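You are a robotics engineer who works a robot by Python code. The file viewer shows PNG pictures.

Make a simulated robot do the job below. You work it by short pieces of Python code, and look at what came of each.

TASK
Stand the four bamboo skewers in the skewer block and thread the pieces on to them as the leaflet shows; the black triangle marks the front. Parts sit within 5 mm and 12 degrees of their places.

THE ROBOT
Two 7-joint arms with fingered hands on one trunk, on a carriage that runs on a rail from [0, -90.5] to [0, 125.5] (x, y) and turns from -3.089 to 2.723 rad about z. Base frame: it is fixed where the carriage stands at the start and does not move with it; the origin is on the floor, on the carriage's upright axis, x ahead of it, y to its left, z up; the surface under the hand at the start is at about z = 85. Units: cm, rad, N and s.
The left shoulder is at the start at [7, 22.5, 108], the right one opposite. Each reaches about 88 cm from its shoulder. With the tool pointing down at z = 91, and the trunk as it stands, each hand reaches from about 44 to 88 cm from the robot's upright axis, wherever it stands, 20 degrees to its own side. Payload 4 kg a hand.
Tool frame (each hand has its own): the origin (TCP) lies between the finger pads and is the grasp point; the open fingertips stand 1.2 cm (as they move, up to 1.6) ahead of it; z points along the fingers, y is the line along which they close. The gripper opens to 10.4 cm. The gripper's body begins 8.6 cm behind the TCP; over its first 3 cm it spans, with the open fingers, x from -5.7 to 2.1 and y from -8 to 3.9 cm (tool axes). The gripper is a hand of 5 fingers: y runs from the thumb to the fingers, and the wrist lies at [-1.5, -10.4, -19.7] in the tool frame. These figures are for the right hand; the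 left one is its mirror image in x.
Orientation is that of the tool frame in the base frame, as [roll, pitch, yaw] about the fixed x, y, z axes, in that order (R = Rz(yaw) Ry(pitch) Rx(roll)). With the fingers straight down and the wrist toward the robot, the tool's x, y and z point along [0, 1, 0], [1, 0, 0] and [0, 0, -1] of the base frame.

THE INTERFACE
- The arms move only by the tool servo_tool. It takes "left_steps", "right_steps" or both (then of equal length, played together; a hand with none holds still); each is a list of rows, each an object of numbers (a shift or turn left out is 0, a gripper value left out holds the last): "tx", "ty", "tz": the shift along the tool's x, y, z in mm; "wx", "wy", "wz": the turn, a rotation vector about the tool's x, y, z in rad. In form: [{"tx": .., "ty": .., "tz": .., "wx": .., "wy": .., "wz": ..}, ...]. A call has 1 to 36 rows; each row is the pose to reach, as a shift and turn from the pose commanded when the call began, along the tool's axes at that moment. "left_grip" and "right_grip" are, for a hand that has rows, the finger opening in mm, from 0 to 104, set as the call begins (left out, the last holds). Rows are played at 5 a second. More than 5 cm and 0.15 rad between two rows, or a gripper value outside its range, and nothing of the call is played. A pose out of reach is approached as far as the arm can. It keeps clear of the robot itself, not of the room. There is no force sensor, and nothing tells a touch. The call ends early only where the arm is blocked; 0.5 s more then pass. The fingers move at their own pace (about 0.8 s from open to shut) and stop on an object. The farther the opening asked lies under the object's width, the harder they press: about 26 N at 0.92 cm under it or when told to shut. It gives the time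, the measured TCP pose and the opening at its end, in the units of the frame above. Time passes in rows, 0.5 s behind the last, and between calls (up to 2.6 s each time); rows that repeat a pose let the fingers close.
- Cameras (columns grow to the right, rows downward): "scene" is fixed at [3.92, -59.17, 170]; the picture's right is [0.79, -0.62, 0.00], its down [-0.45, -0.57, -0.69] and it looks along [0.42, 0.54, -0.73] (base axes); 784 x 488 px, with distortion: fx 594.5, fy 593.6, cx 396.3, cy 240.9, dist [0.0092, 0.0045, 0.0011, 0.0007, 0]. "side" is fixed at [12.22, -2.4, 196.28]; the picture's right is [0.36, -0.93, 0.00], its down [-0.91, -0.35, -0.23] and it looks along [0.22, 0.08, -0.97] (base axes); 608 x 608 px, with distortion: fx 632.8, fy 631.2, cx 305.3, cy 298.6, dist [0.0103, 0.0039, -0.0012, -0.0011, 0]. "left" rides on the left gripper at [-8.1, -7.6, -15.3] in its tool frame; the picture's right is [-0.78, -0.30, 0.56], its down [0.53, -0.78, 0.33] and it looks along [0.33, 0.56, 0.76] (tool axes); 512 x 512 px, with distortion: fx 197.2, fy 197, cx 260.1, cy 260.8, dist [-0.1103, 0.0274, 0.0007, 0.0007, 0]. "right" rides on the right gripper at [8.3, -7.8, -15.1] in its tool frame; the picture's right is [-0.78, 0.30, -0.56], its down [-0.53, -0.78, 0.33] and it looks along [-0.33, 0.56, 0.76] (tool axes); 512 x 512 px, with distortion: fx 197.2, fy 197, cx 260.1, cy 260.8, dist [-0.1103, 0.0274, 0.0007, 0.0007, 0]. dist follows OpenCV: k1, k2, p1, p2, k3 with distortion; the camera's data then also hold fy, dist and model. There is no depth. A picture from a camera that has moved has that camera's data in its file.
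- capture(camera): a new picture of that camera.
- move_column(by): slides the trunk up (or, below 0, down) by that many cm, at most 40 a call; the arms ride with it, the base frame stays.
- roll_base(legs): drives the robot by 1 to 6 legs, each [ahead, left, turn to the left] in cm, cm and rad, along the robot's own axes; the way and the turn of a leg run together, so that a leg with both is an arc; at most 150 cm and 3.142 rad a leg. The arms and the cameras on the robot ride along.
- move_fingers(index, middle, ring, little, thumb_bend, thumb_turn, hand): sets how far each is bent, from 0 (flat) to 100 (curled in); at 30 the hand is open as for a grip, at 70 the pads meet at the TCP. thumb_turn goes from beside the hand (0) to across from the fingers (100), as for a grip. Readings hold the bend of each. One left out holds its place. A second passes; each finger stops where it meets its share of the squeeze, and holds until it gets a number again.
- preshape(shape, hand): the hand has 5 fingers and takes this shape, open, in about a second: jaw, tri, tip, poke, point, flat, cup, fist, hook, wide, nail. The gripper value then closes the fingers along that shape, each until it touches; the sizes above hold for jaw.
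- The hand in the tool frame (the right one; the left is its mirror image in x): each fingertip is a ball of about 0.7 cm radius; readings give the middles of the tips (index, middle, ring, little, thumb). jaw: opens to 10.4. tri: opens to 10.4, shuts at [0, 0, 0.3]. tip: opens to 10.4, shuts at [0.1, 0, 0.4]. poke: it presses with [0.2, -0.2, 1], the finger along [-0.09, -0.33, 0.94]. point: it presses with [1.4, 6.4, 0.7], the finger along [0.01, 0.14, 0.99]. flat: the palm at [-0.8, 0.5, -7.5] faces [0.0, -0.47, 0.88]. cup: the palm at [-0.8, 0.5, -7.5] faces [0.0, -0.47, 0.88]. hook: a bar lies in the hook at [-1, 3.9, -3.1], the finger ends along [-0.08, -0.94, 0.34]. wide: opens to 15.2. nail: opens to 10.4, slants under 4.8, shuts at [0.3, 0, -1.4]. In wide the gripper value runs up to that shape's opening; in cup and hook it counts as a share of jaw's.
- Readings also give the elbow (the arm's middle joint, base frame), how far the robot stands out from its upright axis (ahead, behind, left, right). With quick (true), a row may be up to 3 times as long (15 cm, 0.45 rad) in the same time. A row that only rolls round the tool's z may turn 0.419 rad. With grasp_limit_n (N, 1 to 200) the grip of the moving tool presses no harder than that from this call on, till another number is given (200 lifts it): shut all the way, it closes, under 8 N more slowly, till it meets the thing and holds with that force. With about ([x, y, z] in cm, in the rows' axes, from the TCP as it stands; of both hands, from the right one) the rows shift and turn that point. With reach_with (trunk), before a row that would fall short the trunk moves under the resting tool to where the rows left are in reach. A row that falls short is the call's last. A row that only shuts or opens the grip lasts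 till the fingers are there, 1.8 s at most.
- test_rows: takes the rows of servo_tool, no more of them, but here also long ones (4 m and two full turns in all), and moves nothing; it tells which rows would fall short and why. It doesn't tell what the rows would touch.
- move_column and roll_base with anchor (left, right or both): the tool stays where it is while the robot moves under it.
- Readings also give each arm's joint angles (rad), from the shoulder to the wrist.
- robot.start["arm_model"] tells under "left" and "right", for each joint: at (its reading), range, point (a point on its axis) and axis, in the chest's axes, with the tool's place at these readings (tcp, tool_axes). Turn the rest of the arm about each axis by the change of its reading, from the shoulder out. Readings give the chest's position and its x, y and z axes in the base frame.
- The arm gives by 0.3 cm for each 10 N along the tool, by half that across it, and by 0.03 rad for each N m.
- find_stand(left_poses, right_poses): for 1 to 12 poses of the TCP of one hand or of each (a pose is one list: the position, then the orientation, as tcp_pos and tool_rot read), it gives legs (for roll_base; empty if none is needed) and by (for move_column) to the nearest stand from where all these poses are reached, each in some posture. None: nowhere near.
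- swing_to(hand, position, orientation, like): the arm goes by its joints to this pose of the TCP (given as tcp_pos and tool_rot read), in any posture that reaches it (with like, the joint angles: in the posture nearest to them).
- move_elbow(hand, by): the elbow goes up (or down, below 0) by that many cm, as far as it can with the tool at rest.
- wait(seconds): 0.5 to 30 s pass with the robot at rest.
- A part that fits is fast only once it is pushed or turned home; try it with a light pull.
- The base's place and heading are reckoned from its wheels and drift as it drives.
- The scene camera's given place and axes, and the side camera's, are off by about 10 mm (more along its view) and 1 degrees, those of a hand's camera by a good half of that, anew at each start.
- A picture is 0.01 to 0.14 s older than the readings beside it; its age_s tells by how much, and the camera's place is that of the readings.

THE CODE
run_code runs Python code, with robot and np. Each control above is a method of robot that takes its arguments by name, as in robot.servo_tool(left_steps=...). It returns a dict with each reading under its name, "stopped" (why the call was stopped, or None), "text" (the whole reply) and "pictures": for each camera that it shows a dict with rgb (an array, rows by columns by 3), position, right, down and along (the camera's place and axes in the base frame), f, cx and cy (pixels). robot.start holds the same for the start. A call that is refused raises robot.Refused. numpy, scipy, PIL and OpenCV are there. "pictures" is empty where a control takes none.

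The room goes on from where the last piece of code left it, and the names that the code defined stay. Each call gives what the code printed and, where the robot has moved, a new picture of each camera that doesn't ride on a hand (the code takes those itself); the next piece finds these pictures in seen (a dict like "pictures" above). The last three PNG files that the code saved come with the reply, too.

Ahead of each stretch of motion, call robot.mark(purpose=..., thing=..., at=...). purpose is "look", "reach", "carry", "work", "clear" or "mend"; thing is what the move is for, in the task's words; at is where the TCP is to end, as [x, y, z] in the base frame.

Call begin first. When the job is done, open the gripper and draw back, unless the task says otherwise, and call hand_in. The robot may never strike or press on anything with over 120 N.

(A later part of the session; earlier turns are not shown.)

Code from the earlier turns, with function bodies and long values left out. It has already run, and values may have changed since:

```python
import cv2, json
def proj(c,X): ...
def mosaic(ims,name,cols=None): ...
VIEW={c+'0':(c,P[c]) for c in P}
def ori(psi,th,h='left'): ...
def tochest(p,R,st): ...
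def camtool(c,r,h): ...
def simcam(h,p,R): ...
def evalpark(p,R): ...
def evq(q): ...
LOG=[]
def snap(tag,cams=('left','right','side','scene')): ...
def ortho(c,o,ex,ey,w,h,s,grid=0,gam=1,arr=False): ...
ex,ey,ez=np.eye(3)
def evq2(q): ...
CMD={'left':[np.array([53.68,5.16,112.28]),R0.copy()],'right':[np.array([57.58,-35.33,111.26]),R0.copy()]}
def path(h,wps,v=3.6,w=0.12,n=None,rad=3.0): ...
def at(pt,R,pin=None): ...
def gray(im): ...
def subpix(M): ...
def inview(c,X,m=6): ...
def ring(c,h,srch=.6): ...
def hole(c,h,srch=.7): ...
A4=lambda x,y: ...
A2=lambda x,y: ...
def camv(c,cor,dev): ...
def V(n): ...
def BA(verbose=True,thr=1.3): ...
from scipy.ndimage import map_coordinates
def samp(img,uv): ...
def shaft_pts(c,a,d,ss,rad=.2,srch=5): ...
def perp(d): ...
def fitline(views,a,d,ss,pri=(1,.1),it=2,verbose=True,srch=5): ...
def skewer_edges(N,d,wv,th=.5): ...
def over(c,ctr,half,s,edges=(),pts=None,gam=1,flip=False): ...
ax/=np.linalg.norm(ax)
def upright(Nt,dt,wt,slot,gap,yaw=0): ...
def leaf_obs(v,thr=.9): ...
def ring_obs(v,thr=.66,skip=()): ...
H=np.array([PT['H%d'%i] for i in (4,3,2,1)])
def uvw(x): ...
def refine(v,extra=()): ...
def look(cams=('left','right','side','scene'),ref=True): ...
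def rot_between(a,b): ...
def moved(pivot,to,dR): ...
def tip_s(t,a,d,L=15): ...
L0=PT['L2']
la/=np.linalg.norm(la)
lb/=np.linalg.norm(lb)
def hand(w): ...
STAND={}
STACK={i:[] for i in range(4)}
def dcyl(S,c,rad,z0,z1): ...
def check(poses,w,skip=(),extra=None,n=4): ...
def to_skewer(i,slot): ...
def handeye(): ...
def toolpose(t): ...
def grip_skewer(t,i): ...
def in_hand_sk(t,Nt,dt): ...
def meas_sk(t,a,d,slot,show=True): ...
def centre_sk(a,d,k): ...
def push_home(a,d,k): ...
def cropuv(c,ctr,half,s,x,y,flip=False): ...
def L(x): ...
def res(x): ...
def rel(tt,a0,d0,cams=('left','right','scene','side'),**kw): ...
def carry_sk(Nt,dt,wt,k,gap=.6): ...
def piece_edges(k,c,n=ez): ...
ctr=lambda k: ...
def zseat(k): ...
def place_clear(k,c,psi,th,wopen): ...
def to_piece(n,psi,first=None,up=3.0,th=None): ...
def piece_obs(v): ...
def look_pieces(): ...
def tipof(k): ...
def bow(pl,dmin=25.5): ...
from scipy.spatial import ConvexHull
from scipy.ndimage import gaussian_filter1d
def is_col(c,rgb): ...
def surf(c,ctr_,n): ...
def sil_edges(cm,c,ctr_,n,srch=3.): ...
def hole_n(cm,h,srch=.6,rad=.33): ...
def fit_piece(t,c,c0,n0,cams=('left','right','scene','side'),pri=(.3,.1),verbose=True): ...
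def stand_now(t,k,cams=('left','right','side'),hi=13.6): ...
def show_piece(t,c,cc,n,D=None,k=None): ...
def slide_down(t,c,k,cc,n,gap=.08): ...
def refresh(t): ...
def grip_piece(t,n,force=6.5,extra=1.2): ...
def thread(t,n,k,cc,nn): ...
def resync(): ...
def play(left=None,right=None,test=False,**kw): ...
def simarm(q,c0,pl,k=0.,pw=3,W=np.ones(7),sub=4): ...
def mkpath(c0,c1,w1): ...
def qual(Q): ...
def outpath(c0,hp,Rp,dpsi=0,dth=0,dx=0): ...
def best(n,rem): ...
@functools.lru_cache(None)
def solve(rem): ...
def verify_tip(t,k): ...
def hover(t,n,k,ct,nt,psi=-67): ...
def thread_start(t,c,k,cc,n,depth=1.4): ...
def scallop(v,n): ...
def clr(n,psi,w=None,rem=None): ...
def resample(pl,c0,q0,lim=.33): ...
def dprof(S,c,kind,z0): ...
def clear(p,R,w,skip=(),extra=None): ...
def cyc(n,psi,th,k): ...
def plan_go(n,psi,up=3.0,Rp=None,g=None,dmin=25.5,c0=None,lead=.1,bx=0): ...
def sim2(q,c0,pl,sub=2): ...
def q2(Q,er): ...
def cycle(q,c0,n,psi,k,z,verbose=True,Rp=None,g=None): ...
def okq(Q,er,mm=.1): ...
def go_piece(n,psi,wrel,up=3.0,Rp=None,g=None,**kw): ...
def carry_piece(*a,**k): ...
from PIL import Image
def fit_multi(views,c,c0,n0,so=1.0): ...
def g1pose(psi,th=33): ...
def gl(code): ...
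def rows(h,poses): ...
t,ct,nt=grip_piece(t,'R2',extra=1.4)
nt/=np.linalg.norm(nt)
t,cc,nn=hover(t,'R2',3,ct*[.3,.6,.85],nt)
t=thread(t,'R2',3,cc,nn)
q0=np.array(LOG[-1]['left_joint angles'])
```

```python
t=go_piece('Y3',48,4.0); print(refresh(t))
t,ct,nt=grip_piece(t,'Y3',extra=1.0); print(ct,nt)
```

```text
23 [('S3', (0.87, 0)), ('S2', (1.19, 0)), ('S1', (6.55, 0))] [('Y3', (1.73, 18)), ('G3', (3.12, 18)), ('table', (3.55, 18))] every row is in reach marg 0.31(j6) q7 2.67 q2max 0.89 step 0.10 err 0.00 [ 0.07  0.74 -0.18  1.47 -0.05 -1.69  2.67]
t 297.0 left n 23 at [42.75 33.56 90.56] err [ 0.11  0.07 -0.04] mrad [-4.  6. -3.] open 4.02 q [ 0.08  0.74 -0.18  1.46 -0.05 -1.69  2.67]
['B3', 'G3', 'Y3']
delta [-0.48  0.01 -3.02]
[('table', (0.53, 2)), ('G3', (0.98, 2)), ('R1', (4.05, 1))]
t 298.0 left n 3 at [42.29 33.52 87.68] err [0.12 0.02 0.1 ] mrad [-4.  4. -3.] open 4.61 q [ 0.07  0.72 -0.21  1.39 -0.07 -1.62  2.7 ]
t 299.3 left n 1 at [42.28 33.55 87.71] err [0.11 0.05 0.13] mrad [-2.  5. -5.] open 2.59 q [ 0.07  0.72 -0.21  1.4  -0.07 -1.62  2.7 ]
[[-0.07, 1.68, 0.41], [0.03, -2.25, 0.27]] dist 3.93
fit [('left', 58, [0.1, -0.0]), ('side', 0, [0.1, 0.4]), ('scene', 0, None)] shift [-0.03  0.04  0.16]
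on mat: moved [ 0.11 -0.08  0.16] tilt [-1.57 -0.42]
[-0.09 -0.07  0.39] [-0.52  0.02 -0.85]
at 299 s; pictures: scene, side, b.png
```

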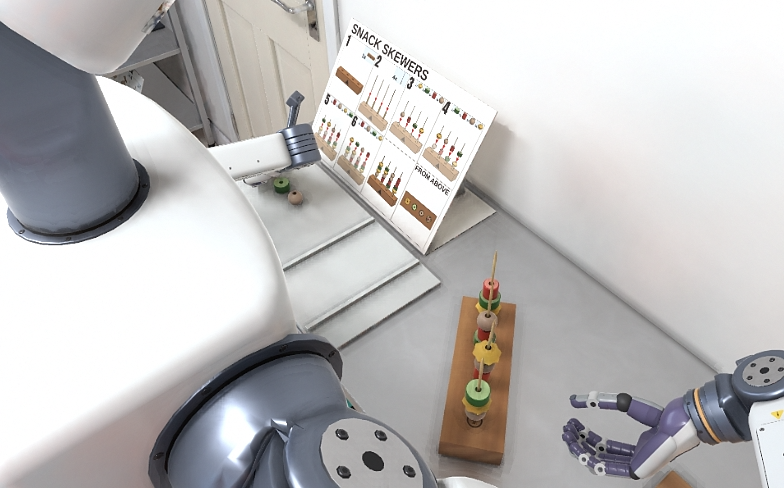

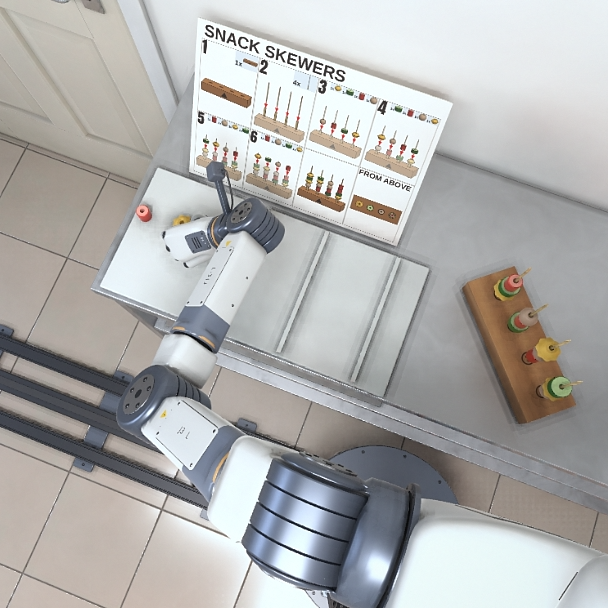

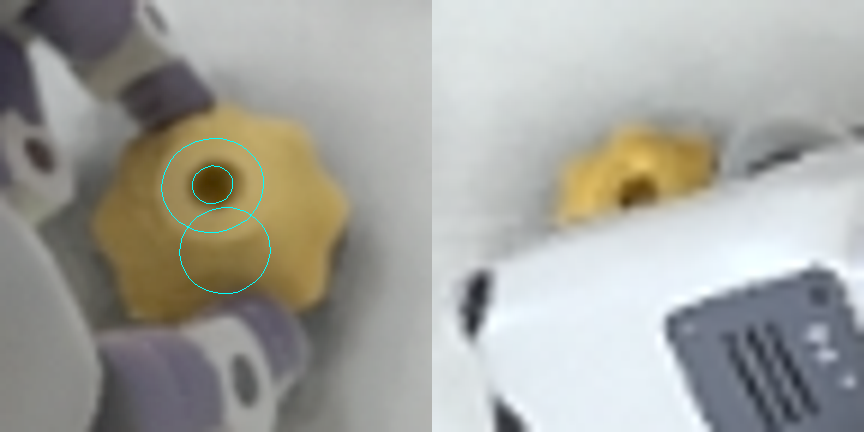

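```python
def leaf(v,a0,a1,b0,b1,s=40):
    cm=V(v); A,B=np.meshgrid(np.arange(a0,a1,1/s),np.arange(b1,b0,-1/s)); P_=L0+A.reshape(-1,1)*la+B.reshape(-1,1)*lb
    u=proj(cm,P_).reshape(*A.shape,2).astype(np.float32); return cv2.remap(np.ascontiguousarray(cm['rgb']),u[...,0],u[...,1],cv2.INTER_CUBIC)
print(L0,la,lb)
cand=[]
for k_ in VIEW:
    if k_.startswith('left'):
        cm=V(k_); Pq=np.array([L0+la*a_+lb*b_ for a_ in (11,31) for b_ in (2,14)]); 
        if ((Pq-cm['position'])@cm['along']>3).all():
            u=proj(cm,Pq)
            if (u>0).all() and (u<512).all(): cand.append((round(ConvexHull(u).volume),k_))
cand.sort(reverse=True); print(cand[:8])
Image.fromarray(leaf('side88',0,42,0,30,32)).save('a.png')
Image.fromarray(np.vstack([leaf(k_,0,42,0,15,32) for _,k_ in cand[:3]])).save('b.png')
```

```text
[53.64 37.44 85.62] [ 0.   -1.   -0.01] [ 0.5  -0.    0.87]
[(12437, 'left53'), (12009, 'left58'), (7525, 'left0'), (6792, 'left22'), (6740, 'left21'), (5994, 'left6'), (5939, 'left5'), (5876, 'left32')]
at 299 s; pictures: a.png, b.png
```

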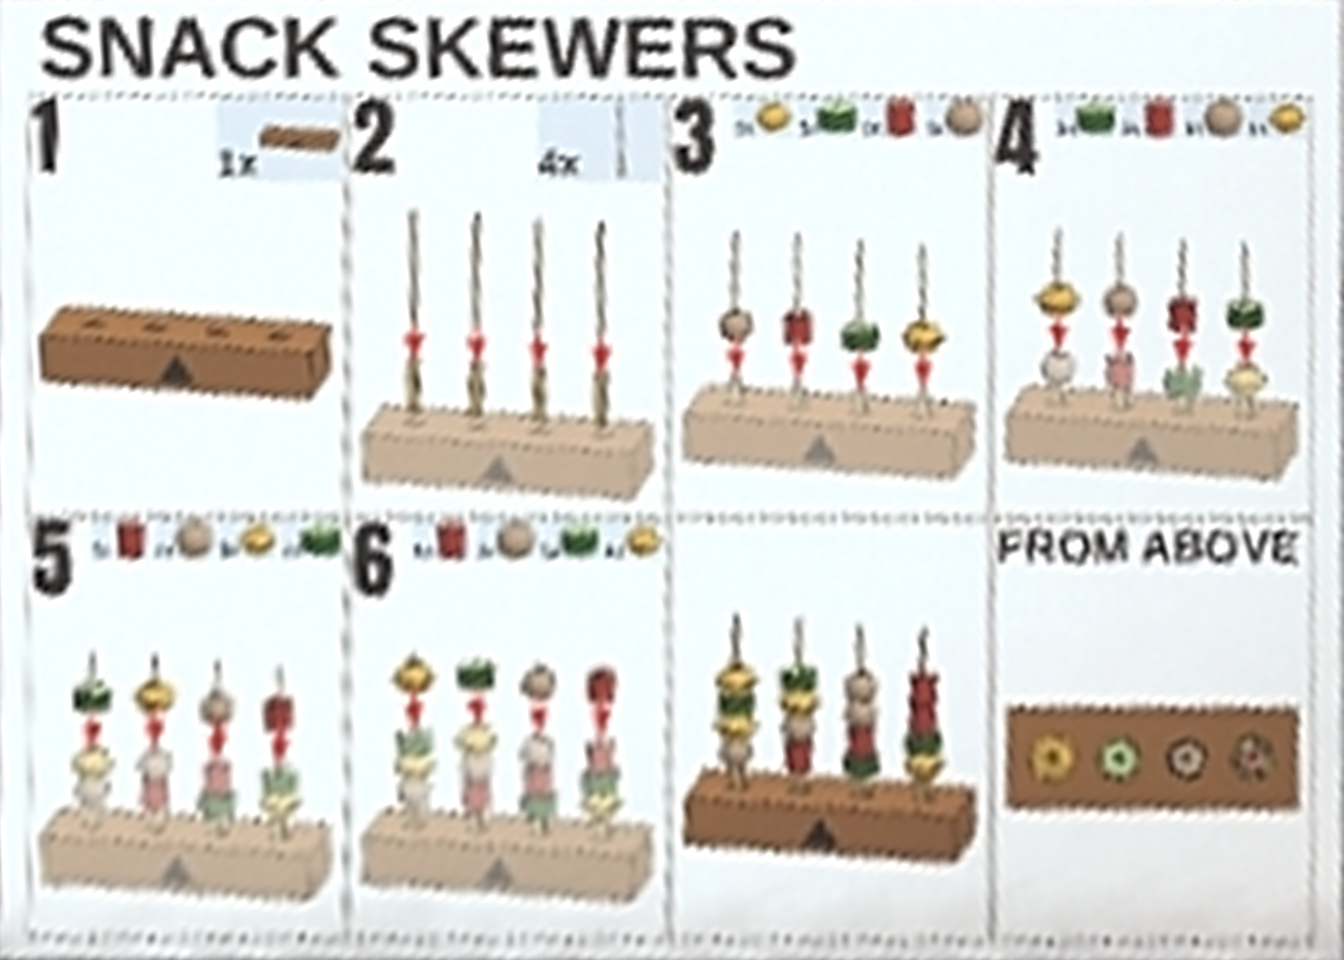

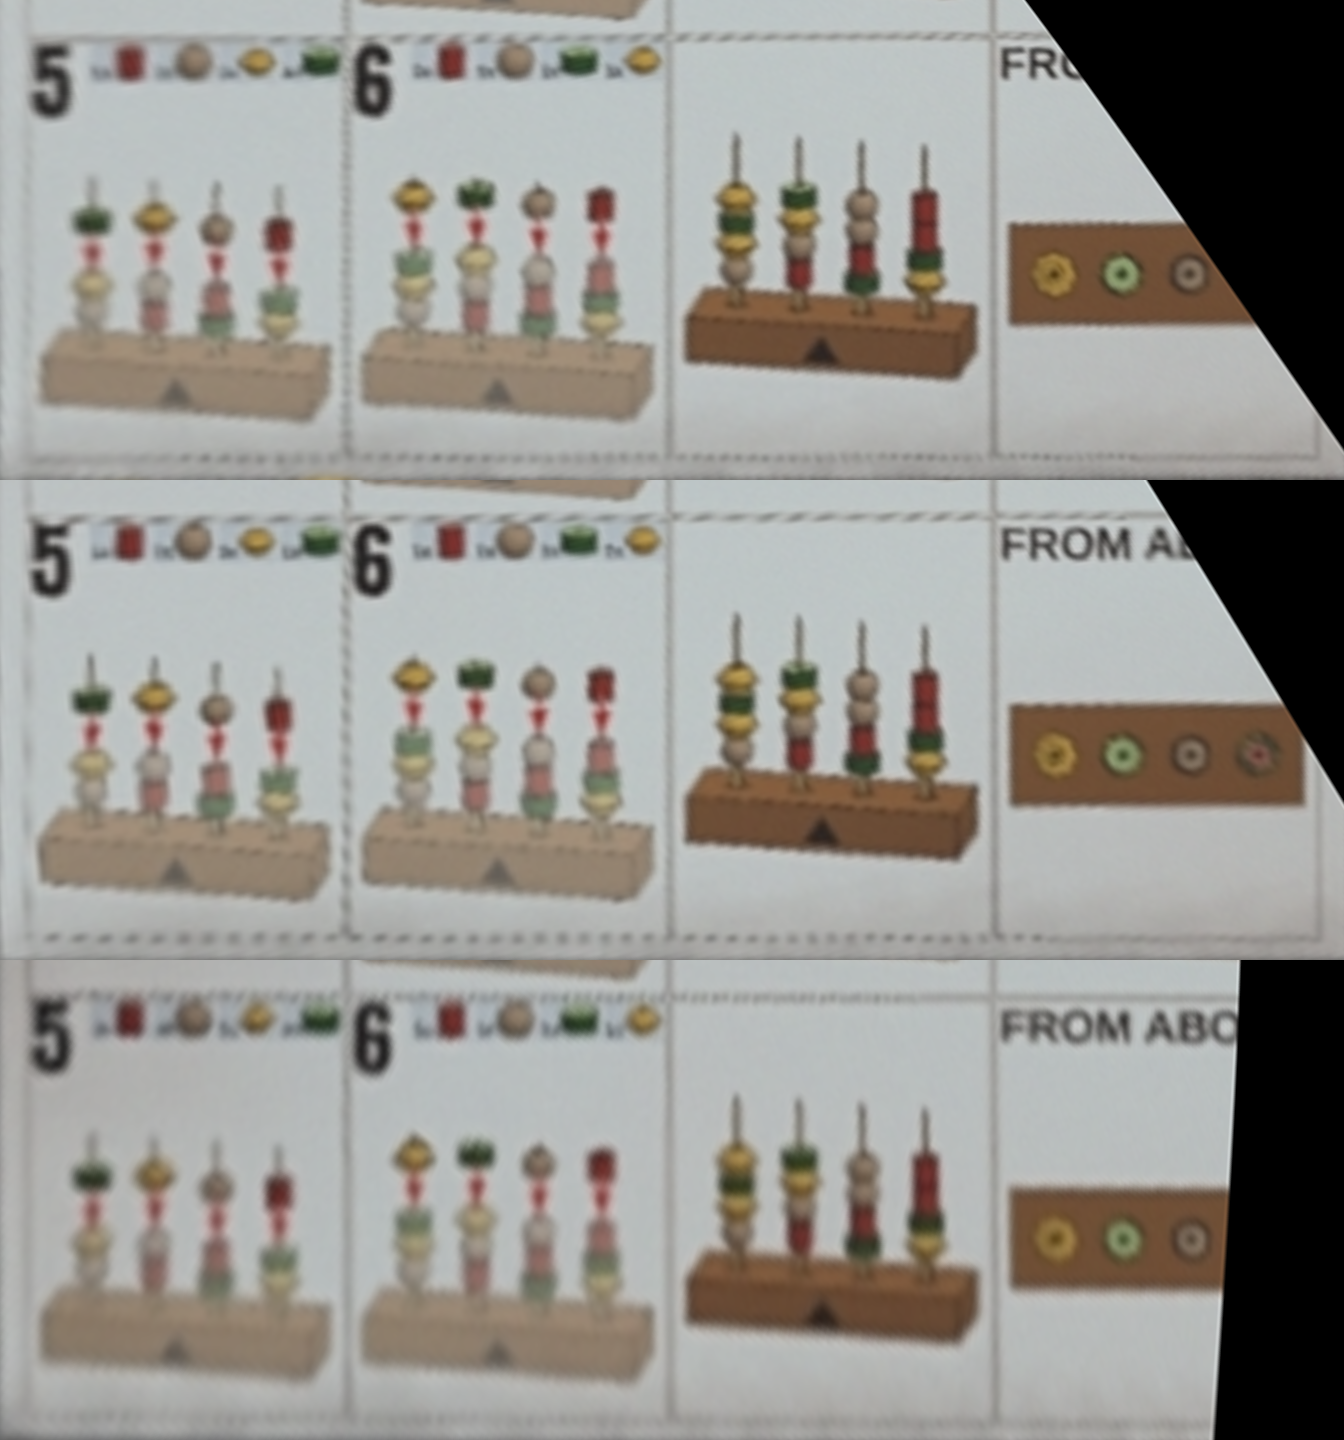

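```python
ya,yb=1054/32,15-274/32
cand=[]
for k_ in VIEW:
    if k_.startswith('left'):
        cm=V(k_); Pq=np.array([L0+la*a_+lb*b_ for a_ in (ya-1,ya+1) for b_ in (yb-1,yb+1)])
        if ((Pq-cm['position'])@cm['along']>3).all():
            u=proj(cm,Pq)
            if (u>5).all() and (u<505).all(): cand.append((round(ConvexHull(u).volume),k_))
cand.sort(reverse=True); print(cand[:12])
ims=[leaf(k_,ya-1.2,ya+1.2,yb-1.2,yb+1.2,100)[:240,:240] for _,k_ in cand[:12]]
Image.fromarray(np.vstack([np.hstack(ims[:6]),np.hstack(ims[6:12])])).save('a.png')
def lobes(im):
    im=im.astype(float); y=np.clip((im[...,1]-im[...,2])-30,0,None); m=y>.5*np.percentile(y,97); yy,xx=np.nonzero(m); cx_,cy_=xx.mean(),yy.mean()
    an=np.radians(np.arange(0,360,3)); rr=np.arange(45,100); pr=np.array([map_coordinates(y,[cy_-rr*np.sin(a_),cx_+rr*np.cos(a_)],order=1).sum() for a_ in an])
    F=np.fft.rfft(pr); return round(abs(F[8])/abs(F[0]),3),round((-np.degrees(np.angle(F[8]))/8+22.5)%45-22.5,1)
print([lobes(i) for i in ims])
```

```text
[(356, 'left54'), (263, 'left53'), (262, 'left6'), (259, 'left5'), (247, 'left4'), (224, 'left7'), (212, 'left58'), (209, 'left20'), (205, 'left19'), (200, 'left32'), (191, 'left34'), (191, 'left33')]
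[(np.float64(0.032), np.float64(-0.8)), (np.float64(0.014), np.float64(1.0)), (np.float64(0.016), np.float64(-4.4)), (np.float64(0.019), np.float64(-1.0)), (np.float64(0.01), np.float64(-0.8)), (np.float64(0.023), np.float64(-2.2)), (np.float64(0.008), np.float64(-1.3)), (np.float64(0.003), np.float64(1.5)), (np.float64(0.012), np.float64(-1.1)), (np.float64(0.011), np.float64(-6.5)), (np.float64(0.004), np.float64(18.5)), (np.float64(0.01), np.float64(-0.6))]
at 299 s; pictures: a.png
```

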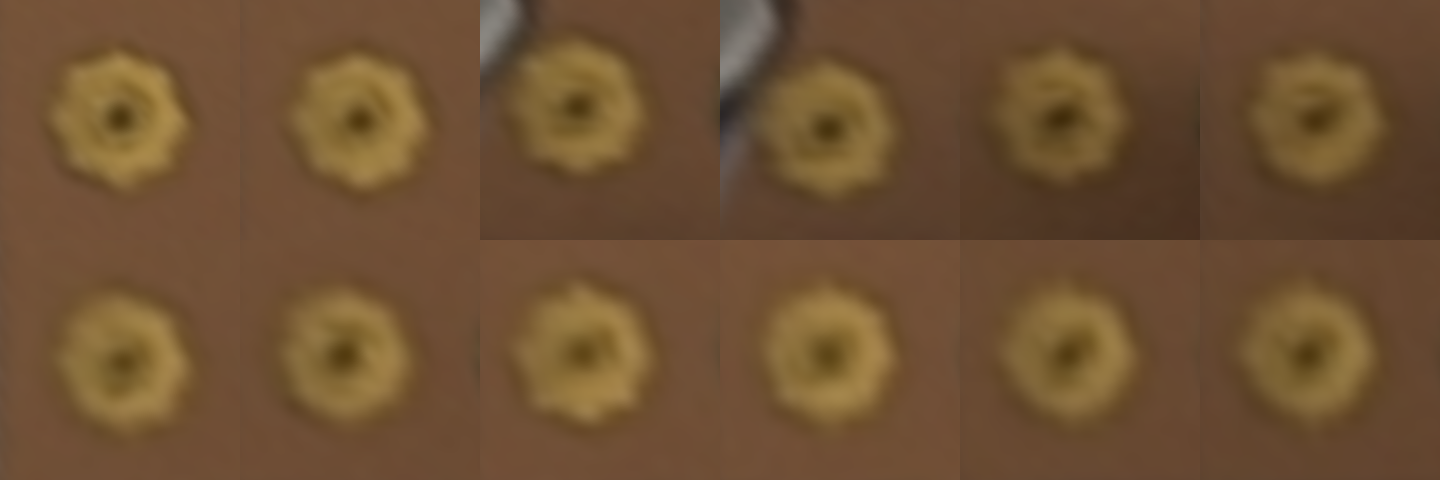

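```python
def rim_img(v,c,n=ez,s=60,rad=2.6):
    cm=V(v); A,B=np.meshgrid(np.arange(-rad,rad,1/s),np.arange(rad,-rad,-1/s)); e1=ax-n*(ax@n); e1/=np.linalg.norm(e1); e2=np.cross(n,e1)
    u=proj(cm,c+A.reshape(-1,1)*e1+B.reshape(-1,1)*e2).reshape(*A.shape,2).astype(np.float32); return cv2.remap(np.ascontiguousarray(cm['rgb']),u[...,0],u[...,1],cv2.INTER_CUBIC)
def phase(im,s=60,c_off=None):
    im=im.astype(float); y=(im[...,1]-im[...,2])/(im[...,1]+im[...,2]+20); c_=im.shape[0]/2
    an=np.radians(np.arange(0,360,2)); rr=np.arange(1.6,2.2,.02)*s; pr=np.array([map_coordinates(y,[c_-rr*np.sin(a_),c_+rr*np.cos(a_)],order=1).mean() for a_ in an])
    pr=pr-gaussian_filter1d(pr,9,mode='wrap'); F=np.fft.rfft(pr); return round(float(abs(F[8])/abs(F[5:12]).mean()),1),round(float((-np.degrees(np.angle(F[8]))/8+22.5)%45-22.5),1)
print(t)
def cen(k,z): a,d=STAND[k]; return a+d*(z-a[2])/d[2]
out=[]
for nm,c,vv in [('Y4',cen(3,93.1),['side69','side70','side74','side75','side79','side80']),('Y1',cen(0,95.7),['side74','side75','side79','side80','side84','side85']),('Y2',cen(1,98.5),['side%d'%(int(t)-j) for j in (0,1,5,6,10,11)])]:
    ims=[rim_img(v,c,s=45) for v in vv]; print(nm,[phase(i,45) for i in ims]); out.append(np.hstack(ims))
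p,R=toolpose(t); im=rim_img('left'+t,p+R@ct,R@nt,s=45); print('Y3 in hand',phase(im,45))
Image.fromarray(np.vstack(out+[np.hstack([im]*6)])).save('a.png')
```

```text
111
Y4 [(1.7, -0.1), (1.9, 0.6), (1.4, -0.1), (1.5, -0.1), (1.6, 0.1), (1.3, -0.3)]
Y1 [(2.5, 7.1), (2.2, 8.1), (2.5, 8.1), (2.7, 8.2), (2.6, 8.6), (2.5, 8.7)]
Y2 [(2.1, 11.1), (2.1, 11.2), (2.6, 11.5), (2.6, 12.0), (2.3, 11.2), (2.5, 11.9)]
Y3 in hand (3.1, -6.8)
at 299 s; pictures: a.png
```

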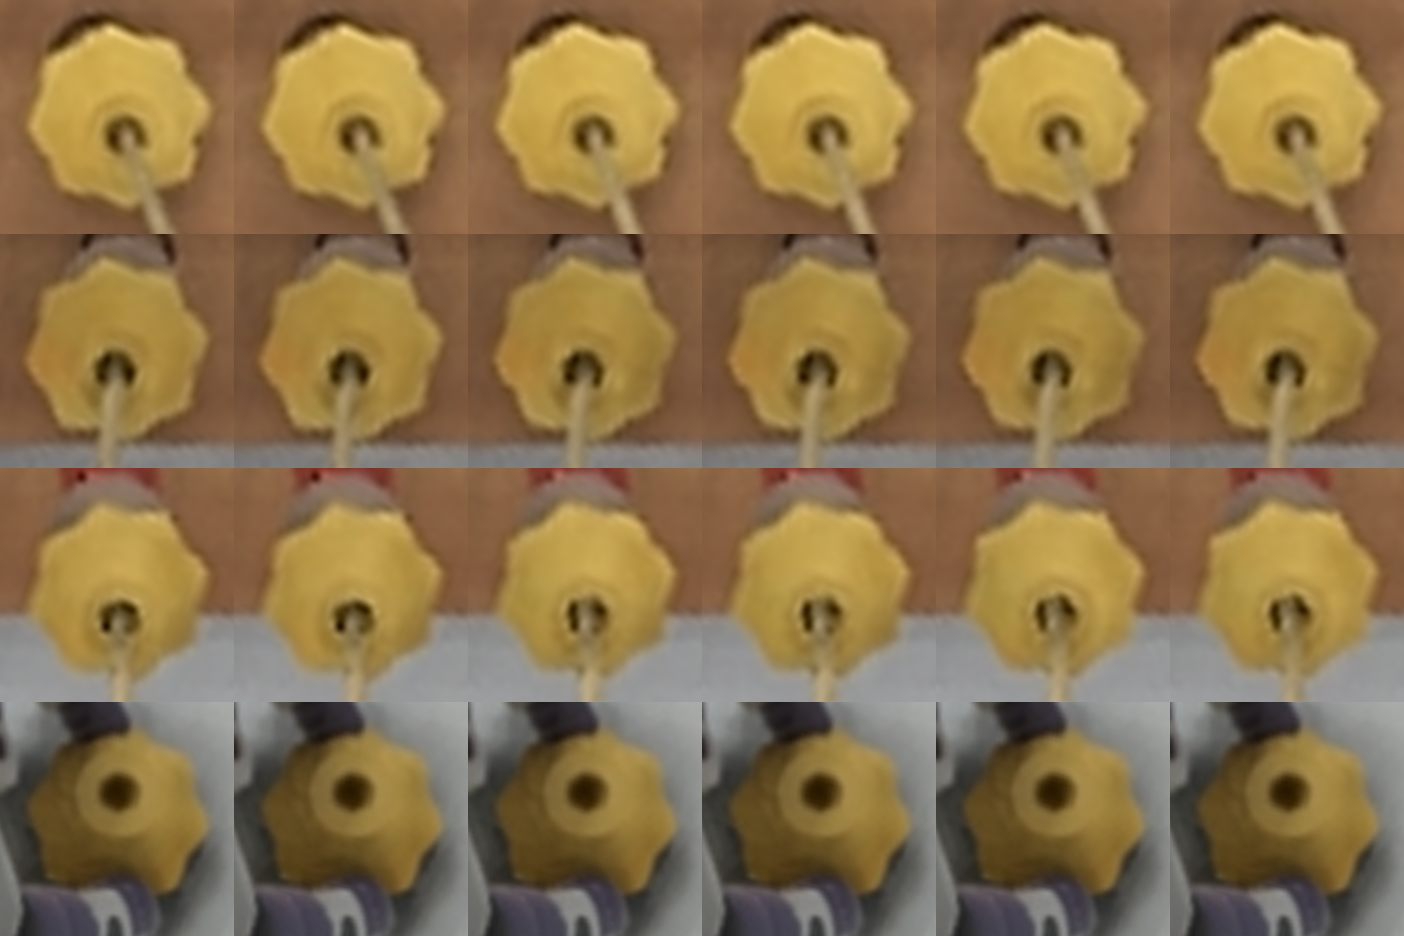

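```python
t,cc,nn=hover(t,'Y3',0,ct,nt,psi=-75); print(refresh(t), phase(rim_img('left'+t,cc,nn,s=45),45))
```

```text
skewer lean [-1.88 -0.08] foot [-0.02 -0.03  2.  ]
24 step 3.9 [('S0', (-0.05, 23)), ('table', (0.07, 0)), ('G3', (1.54, 0))] [('S0', (1.43, 19)), ('S1', (2.46, 19))] every row is in reach
model: marg 0.13(j6) q7 2.71 q2max 0.84 step 0.14 err 0.00 [ 0.45  0.17 -1.23  2.33 -0.2  -1.81  1.67]
t 304.7 left n 24 at [ 36.14 -35.09 109.11] err [0.19 0.09 0.07] mrad [-1.  3.  0.] open 2.42 q [ 0.46  0.17 -1.23  2.33 -0.18 -1.81  1.68]
[[-0.01, 1.78, 0.42], [0.04, -2.19, 0.37]]
fit [('left', 41, [-0.0, 0.0]), ('right', 35, None), ('scene', 19, [0.1, -0.1]), ('side', 0, [-1.0, -0.1])] shift [ 0.07  0.   -0.1 ]
in hand [-0.05  0.    0.48] [-0.55 -0.01 -0.83] shaft px {'right': np.float64(0.01), 'scene': np.float64(-4.15)} bore mouth - tip [-0.02  0.11  0.75] tilt [ 1.38 -2.27]
[] (2.9, 7.0)
at 305 s; pictures: scene, side, a.png
```

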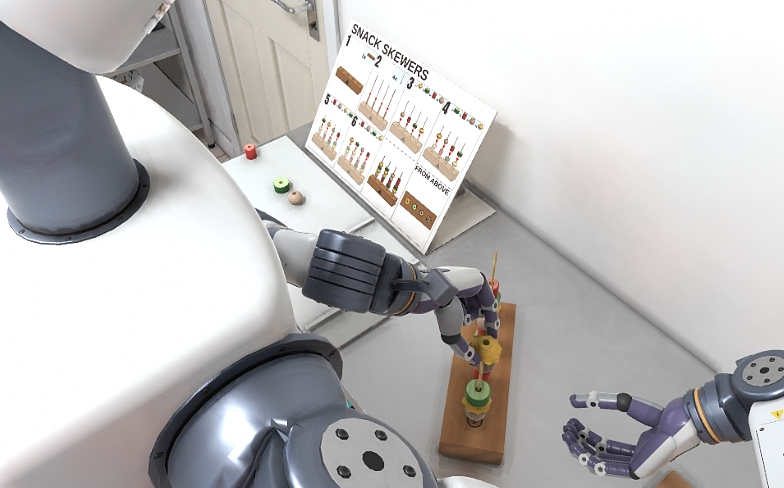

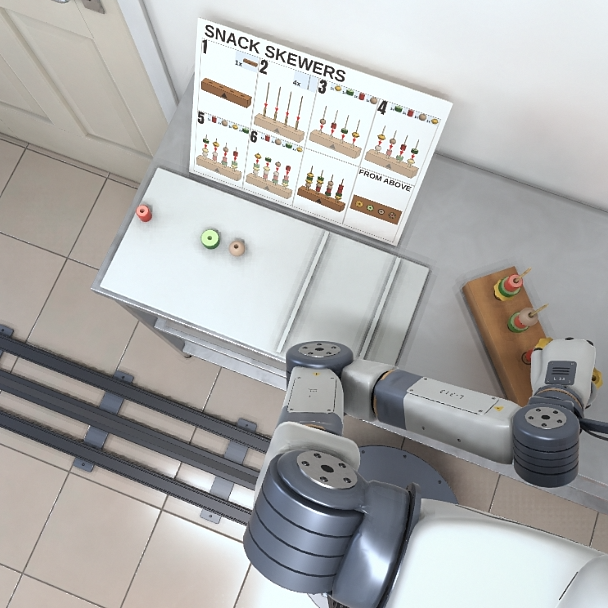

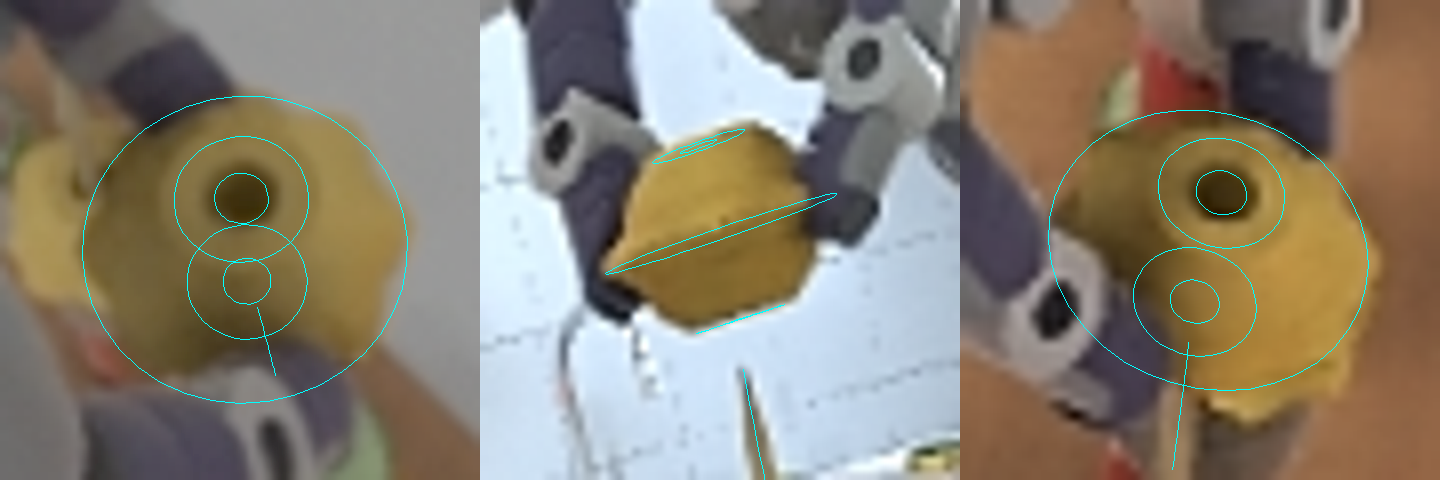

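```python
p,R=toolpose(t); dR=rot_between(nn,STAND[0][1])
pl=[moved(cc,cen(0,z),dR) for z in np.arange(108.5,100,-1)]
c1=check(pl,3.7,skip=['S0'],n=2); print(c1,check(pl[-1:],4.2,skip=['S0'],n=1)); assert c1[0][1][0]>.4
t=thread(t,'Y3',0,cc,nn); print(STACK, refresh(t))
q0=np.array(LOG[-1]['left_joint angles'])
for psi in (-40,-30,-20,30,40,45,50): print(clr('G3',psi,4.3)[:1],end=' '); cycle(q0,CMD['left'],'G3',psi,1,101)
```

```text
[('S1', (1.03, 8)), ('S2', (6.36, 8))] [('S1', (0.94, 0))]
t 306.3 left n 6 at [ 36.01 -35.03 106.89] err [0.12 0.17 0.02] mrad [2. 4. 3.] open 2.39 q [ 0.4   0.24 -1.24  2.31 -0.22 -1.66  1.74]
[[-0.01, 1.78, 0.42], [0.04, -2.19, 0.37]]
fit [('left', 36, [-0.4, -0.1]), ('right', 37, None), ('scene', 24, [0.0, -0.1]), ('side', 0, [0.2, 0.5])] shift [0.06 0.04 0.02]
moved in hand [ 0.01  0.07 -0.03] turned 1.9 mouth under tip 1.51 centre off shaft [0.01 0.04] shaft px {'right': np.float64(-0.07), 'scene': np.float64(-2.98)} tilt [-1.96 -2.34]
[('S1', (0.97, 6)), ('S2', (6.24, 6))] every row is in reach
t 308.0 left n 7 at [ 36.21 -35.45 100.41] err [ 0.21 -0.09 -0.08] mrad [-2.  5.  3.] open 2.39 q [ 0.32  0.32 -1.26  2.19 -0.26 -1.44  1.82]
[[-0.01, 1.78, 0.42], [0.04, -2.19, 0.37]]
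fit [('left', 37, None), ('right', 35, None), ('scene', 19, None), ('side', 0, [0.4, -0.1])] shift [-0.07 -0.02  0.01]
moved in hand [-0.01 -0.07 -0.01] bottom over seat 0.10 centre off shaft [ 0.04 -0.04] tilt [-2.81  4.33]
{0: ['B1', 'Y1', 'G1', 'Y3'], 1: ['R4', 'B4', 'Y2'], 2: ['G2', 'R3', 'B2'], 3: ['Y4', 'G4', 'R2']} []
[('B3', 1.34)] G3 -40 go: marg 0.00(j3) q7 3.00 q2max 1.62 step 1.64 err 10.86 [-0.39  1.32 -0.47  1.54 -0.59 -0.28  2.94] | back: marg 0.00(j1) q7 3.00 q2max 2.57 step 0.30 err 18.24 [-1.15  2.57  0.64  2.42  0.25 -0.9   3.  ]
[('B3', 0.84)] G3 -30 go: marg 0.38(j4) q7 3.00 q2max 1.59 step 1.06 err 0.39 [-0.33  1.32 -0.55  1.61 -0.37 -0.48  2.84] | back: marg 0.22(j6) q7 2.95 q2max 1.55 step 0.14 err 0.00 [ 0.36  0.32 -1.19  2.16 -0.25 -1.53  1.82]
[('B3', 0.41)] G3 -20 go: marg 0.38(j4) q7 2.96 q2max 1.55 step 0.13 err 0.00 [-0.05  1.36 -0.88  1.67 -0.25 -0.69  2.94] | back: marg 0.21(j6) q7 2.94 q2max 1.51 step 0.11 err 0.00 [ 0.48  0.36 -1.3   2.16 -0.19 -1.56  1.95]
[('B3', -0.01)] G3 30 go: marg 0.38(j4) q7 2.89 q2max 1.16 step 0.11 err 0.00 [ 0.04  0.96 -0.59  1.63  0.08 -1.52  2.89] | back: marg 0.15(j6) q7 2.88 q2max 1.07 step 0.11 err 0.00 [ 0.5   0.36 -1.31  2.16 -0.19 -1.56  1.96]
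[('B3', 0.32)] G3 40 go: marg 0.29(j6) q7 2.89 q2max 1.05 step 0.11 err 0.00 [ 0.08  0.85 -0.51  1.57  0.06 -1.65  2.89] | back: marg 0.12(j6) q7 2.89 q2max 0.96 step 0.12 err 0.00 [ 0.5   0.36 -1.31  2.16 -0.18 -1.56  1.96]
[('B3', 0.54)] G3 45 go: marg 0.23(j6) q7 2.90 q2max 1.00 step 0.11 err 0.00 [ 0.1   0.8  -0.47  1.53  0.05 -1.71  2.9 ] | back: marg 0.09(j6) q7 2.89 q2max 0.91 step 0.12 err 0.00 [ 0.5   0.36 -1.31  2.16 -0.18 -1.56  1.96]
[('B3', 0.79)] G3 50 go: marg 0.17(j6) q7 2.90 q2max 0.95 step 0.11 err 0.00 [ 0.13  0.75 -0.42  1.48  0.02 -1.77  2.9 ] | back: marg 0.05(j6) q7 2.90 q2max 0.86 step 0.12 err 0.00 [ 0.5   0.36 -1.31  2.16 -0.18 -1.56  1.96]
at 308 s; pictures: scene, side, a.png
```

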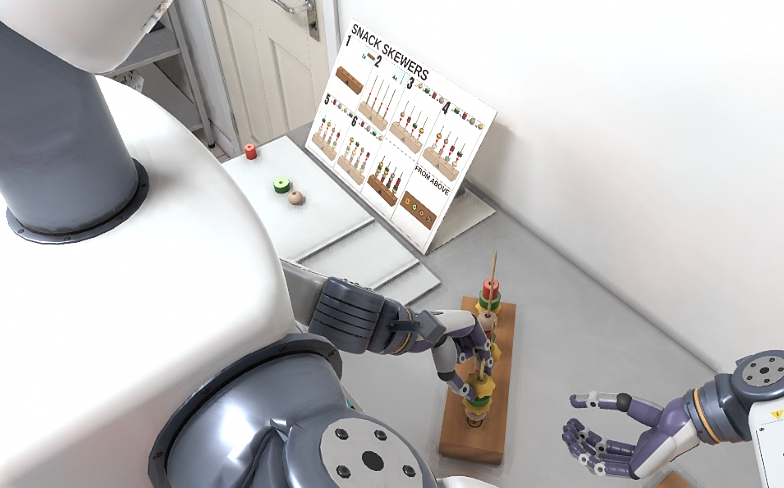

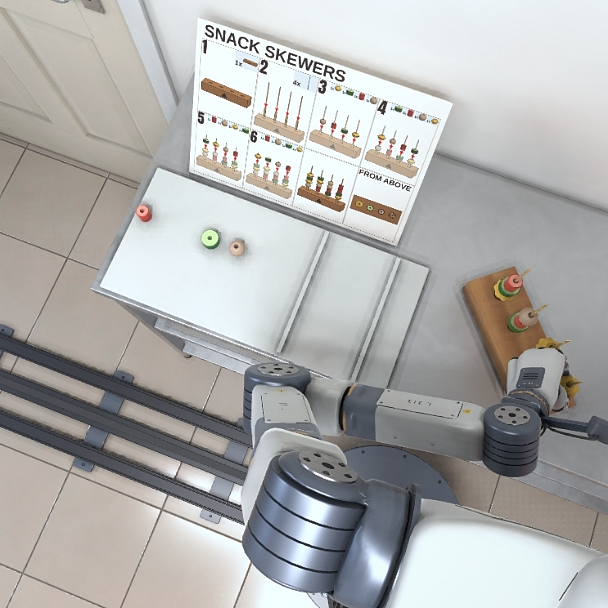

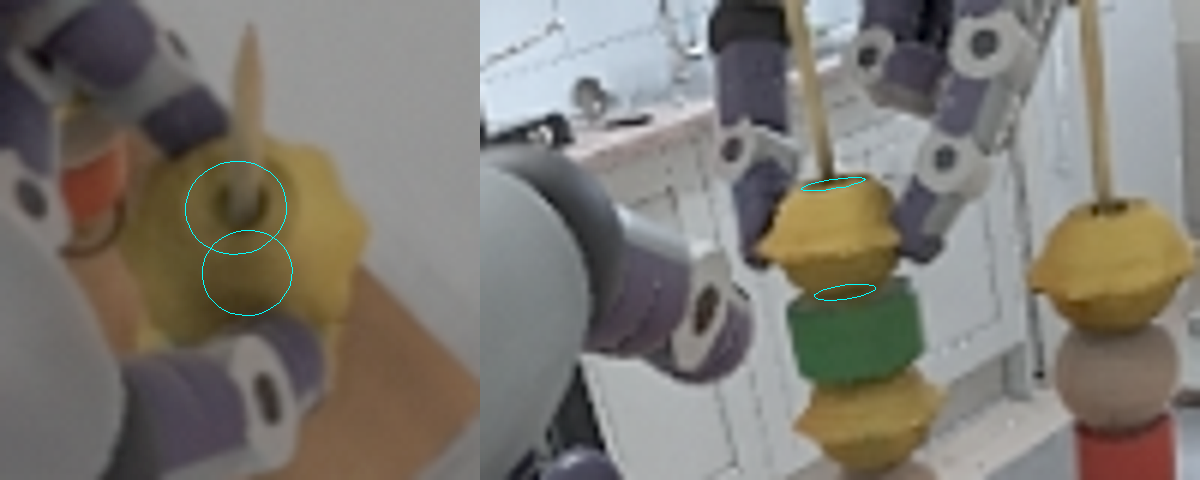

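```python
t=go_piece('G3',47,4.2); print(refresh(t))
t,ct,nt=grip_piece(t,'G3',extra=1.0); print(ct,nt)
```

```text
24 [('S0', (0.11, 0)), ('S1', (0.81, 1)), ('S2', (5.88, 3))] [('G3', (1.88, 19)), ('B3', (2.52, 19)), ('table', (3.4, 19))] every row is in reach marg 0.20(j6) q7 2.88 q2max 0.98 step 0.11 err 0.00 [ 0.1   0.82 -0.42  1.6   0.07 -1.8   2.88]
t 314.1 left n 24 at [42.06 27.88 90.41] err [ 0.01  0.1  -0.04] mrad [-5.  2. -3.] open 4.05 q [ 0.03  0.61 -0.14  1.6  -0.2  -1.78  2.63]
['B3', 'G3']
delta [-0.35  0.01 -3.04]
[('table', (0.36, 2)), ('B3', (0.46, 2)), ('leaflet', (8.87, 2))]
t 315.1 left n 3 at [41.75 27.85 87.44] err [0.04 0.05 0.03] mrad [-1.  0. -1.] open 4.05 q [ 0.02  0.54 -0.11  1.51 -0.27 -1.7   2.63]
t 316.5 left n 1 at [41.83 27.78 87.42] err [ 0.12 -0.02  0.01] mrad [-2. -1. -1.] open 2.8 q [ 0.02  0.54 -0.11  1.51 -0.27 -1.7   2.63]
[[-0.02, 1.91, 0.4], [-0.08, -2.38, 0.31]] dist 4.29
fit [('left', 47, [1.2, -0.1]), ('side', 0, [0.1, -0.3]), ('scene', 0, None)] shift [ 0.09 -0.01  0.19]
on mat: moved [ 0.19 -0.1   0.19] tilt [-0.92  4.02]
[ 0.   -0.12  0.43] [-0.58  0.06 -0.82]
at 316 s; pictures: scene, side, b.png
```

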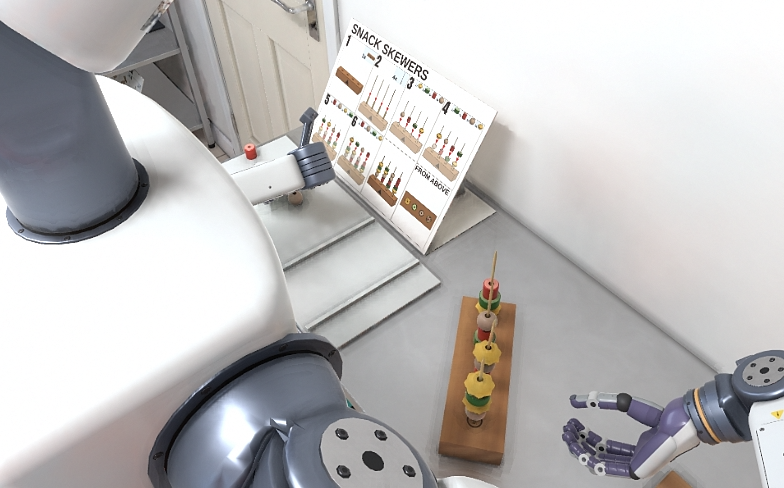

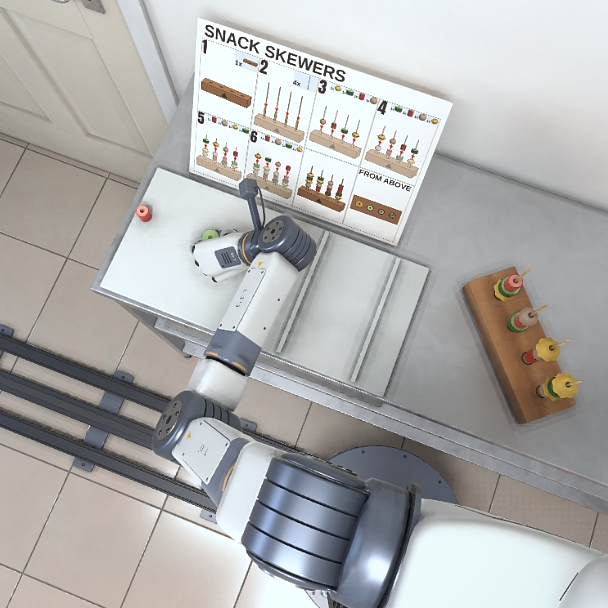

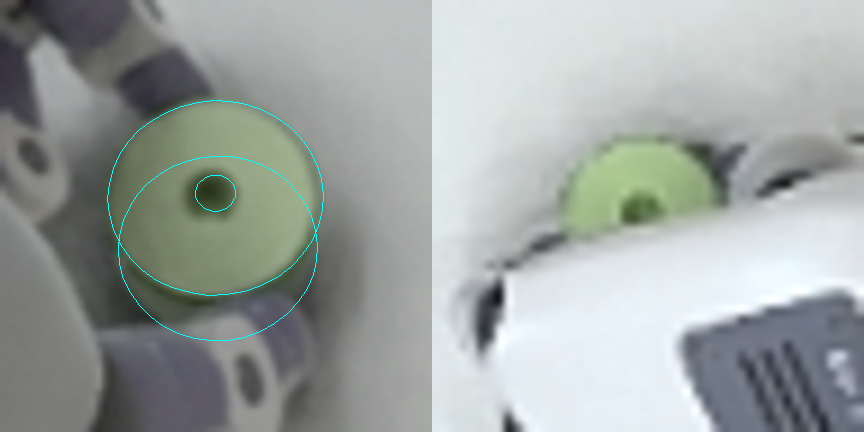

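```python
nt=np.array([-.55,.015,-.835]); nt/=np.linalg.norm(nt)
t,cc,nn=hover(t,'G3',1,np.array([.02,-.05,.52]),nt,psi=-69); print(refresh(t))
```

```text
skewer lean [ 1.72 -0.06] foot [0.06 0.03 2.  ]
23 step 3.5 [('S1', (-0.08, 22)), ('table', (0.1, 0)), ('B3', (0.99, 0))] [('S1', (1.26, 18)), ('S2', (2.25, 18))] every row is in reach
model: marg 0.17(j6) q7 2.62 q2max 0.63 step 0.12 err 0.00 [ 0.39  0.21 -1.05  2.29 -0.19 -1.71  1.63]
t 321.5 left n 23 at [ 41.38 -31.98 108.83] err [0.17 0.12 0.03] mrad [-0.  1.  2.] open 2.77 q [ 0.39  0.21 -1.05  2.28 -0.18 -1.71  1.62]
[[-0.02, 1.91, 0.4], [0.04, -2.34, 0.37]]
fit [('left', 58, [0.3, 0.2]), ('right', 51, None), ('scene', 24, [0.1, 0.1]), ('side', 0, None)] shift [-0.02  0.07  0.05]
in hand [ 0.05 -0.04  0.44] [-0.56 -0.04 -0.83] shaft px {'right': np.float64(0.0), 'scene': None} bore mouth - tip [0.04 0.07 0.78] tilt [-0.48 -2.97]
[]
at 322 s; pictures: scene, side, a.png
```

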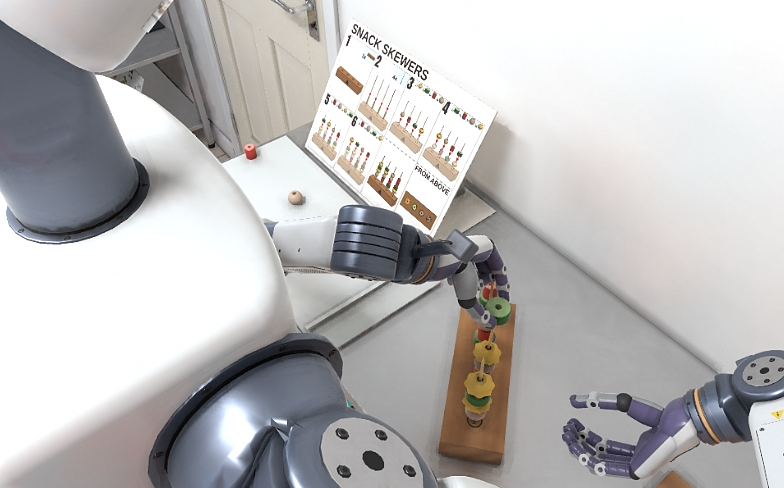

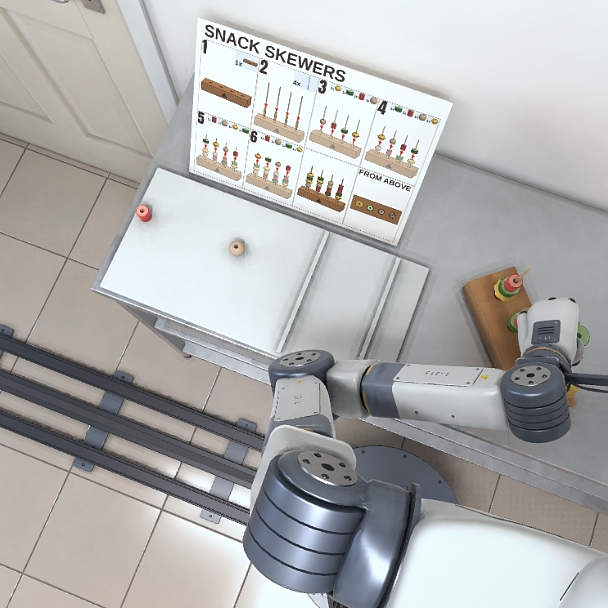

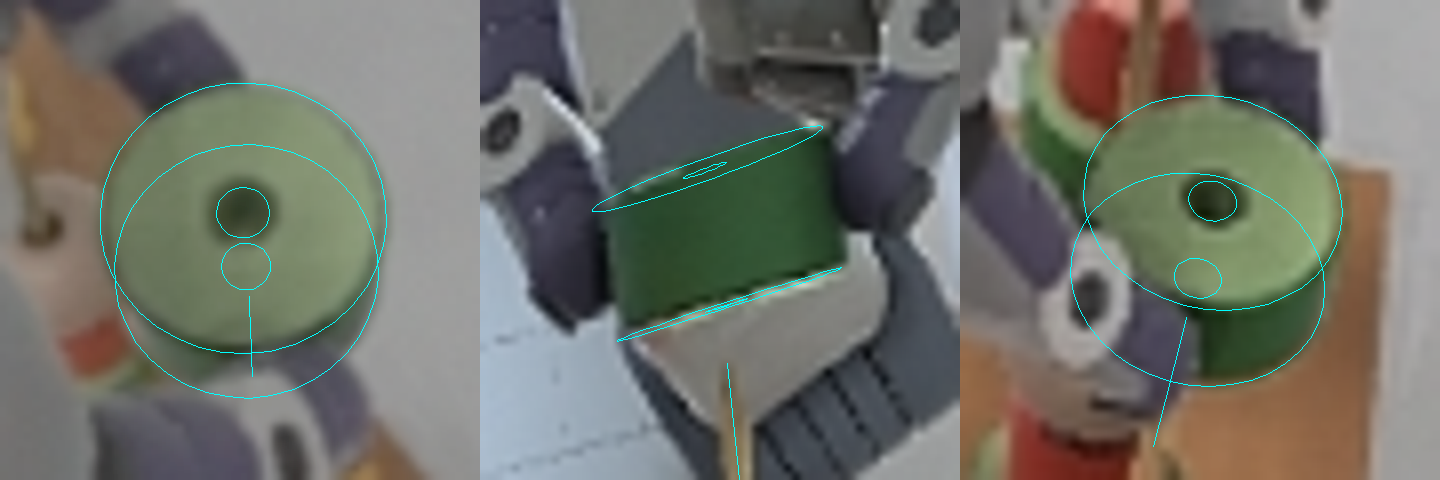

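```python
tp_=str(int(t)-1); ims=[]
for k in range(4):
    a,d=stand_now(tp_,k,('right','side')); tp=a+d*(106.75-a[2])/d[2]; print(k,np.degrees(uvw(d)[:2]),uvw(tp-H[k]))
for v in ('side'+tp_,'side99','scene'+tp_):
    ims.append(over(V(v),tipof(1)-ez*3,24,10,[np.array([tipof(1),tipof(1)-STAND[1][1]*7])]))
mosaic(ims,'a.png')
```

```text
0 [-1.37  0.31] [-0.37  0.06 16.98]
1 [ 1.82 -0.08] [ 0.54  0.01 16.97]
2 [-1.12  0.17] [-0.35  0.   16.98]
3 [-1.56  0.02] [-0.46 -0.03 16.97]
at 322 s; pictures: a.png
```

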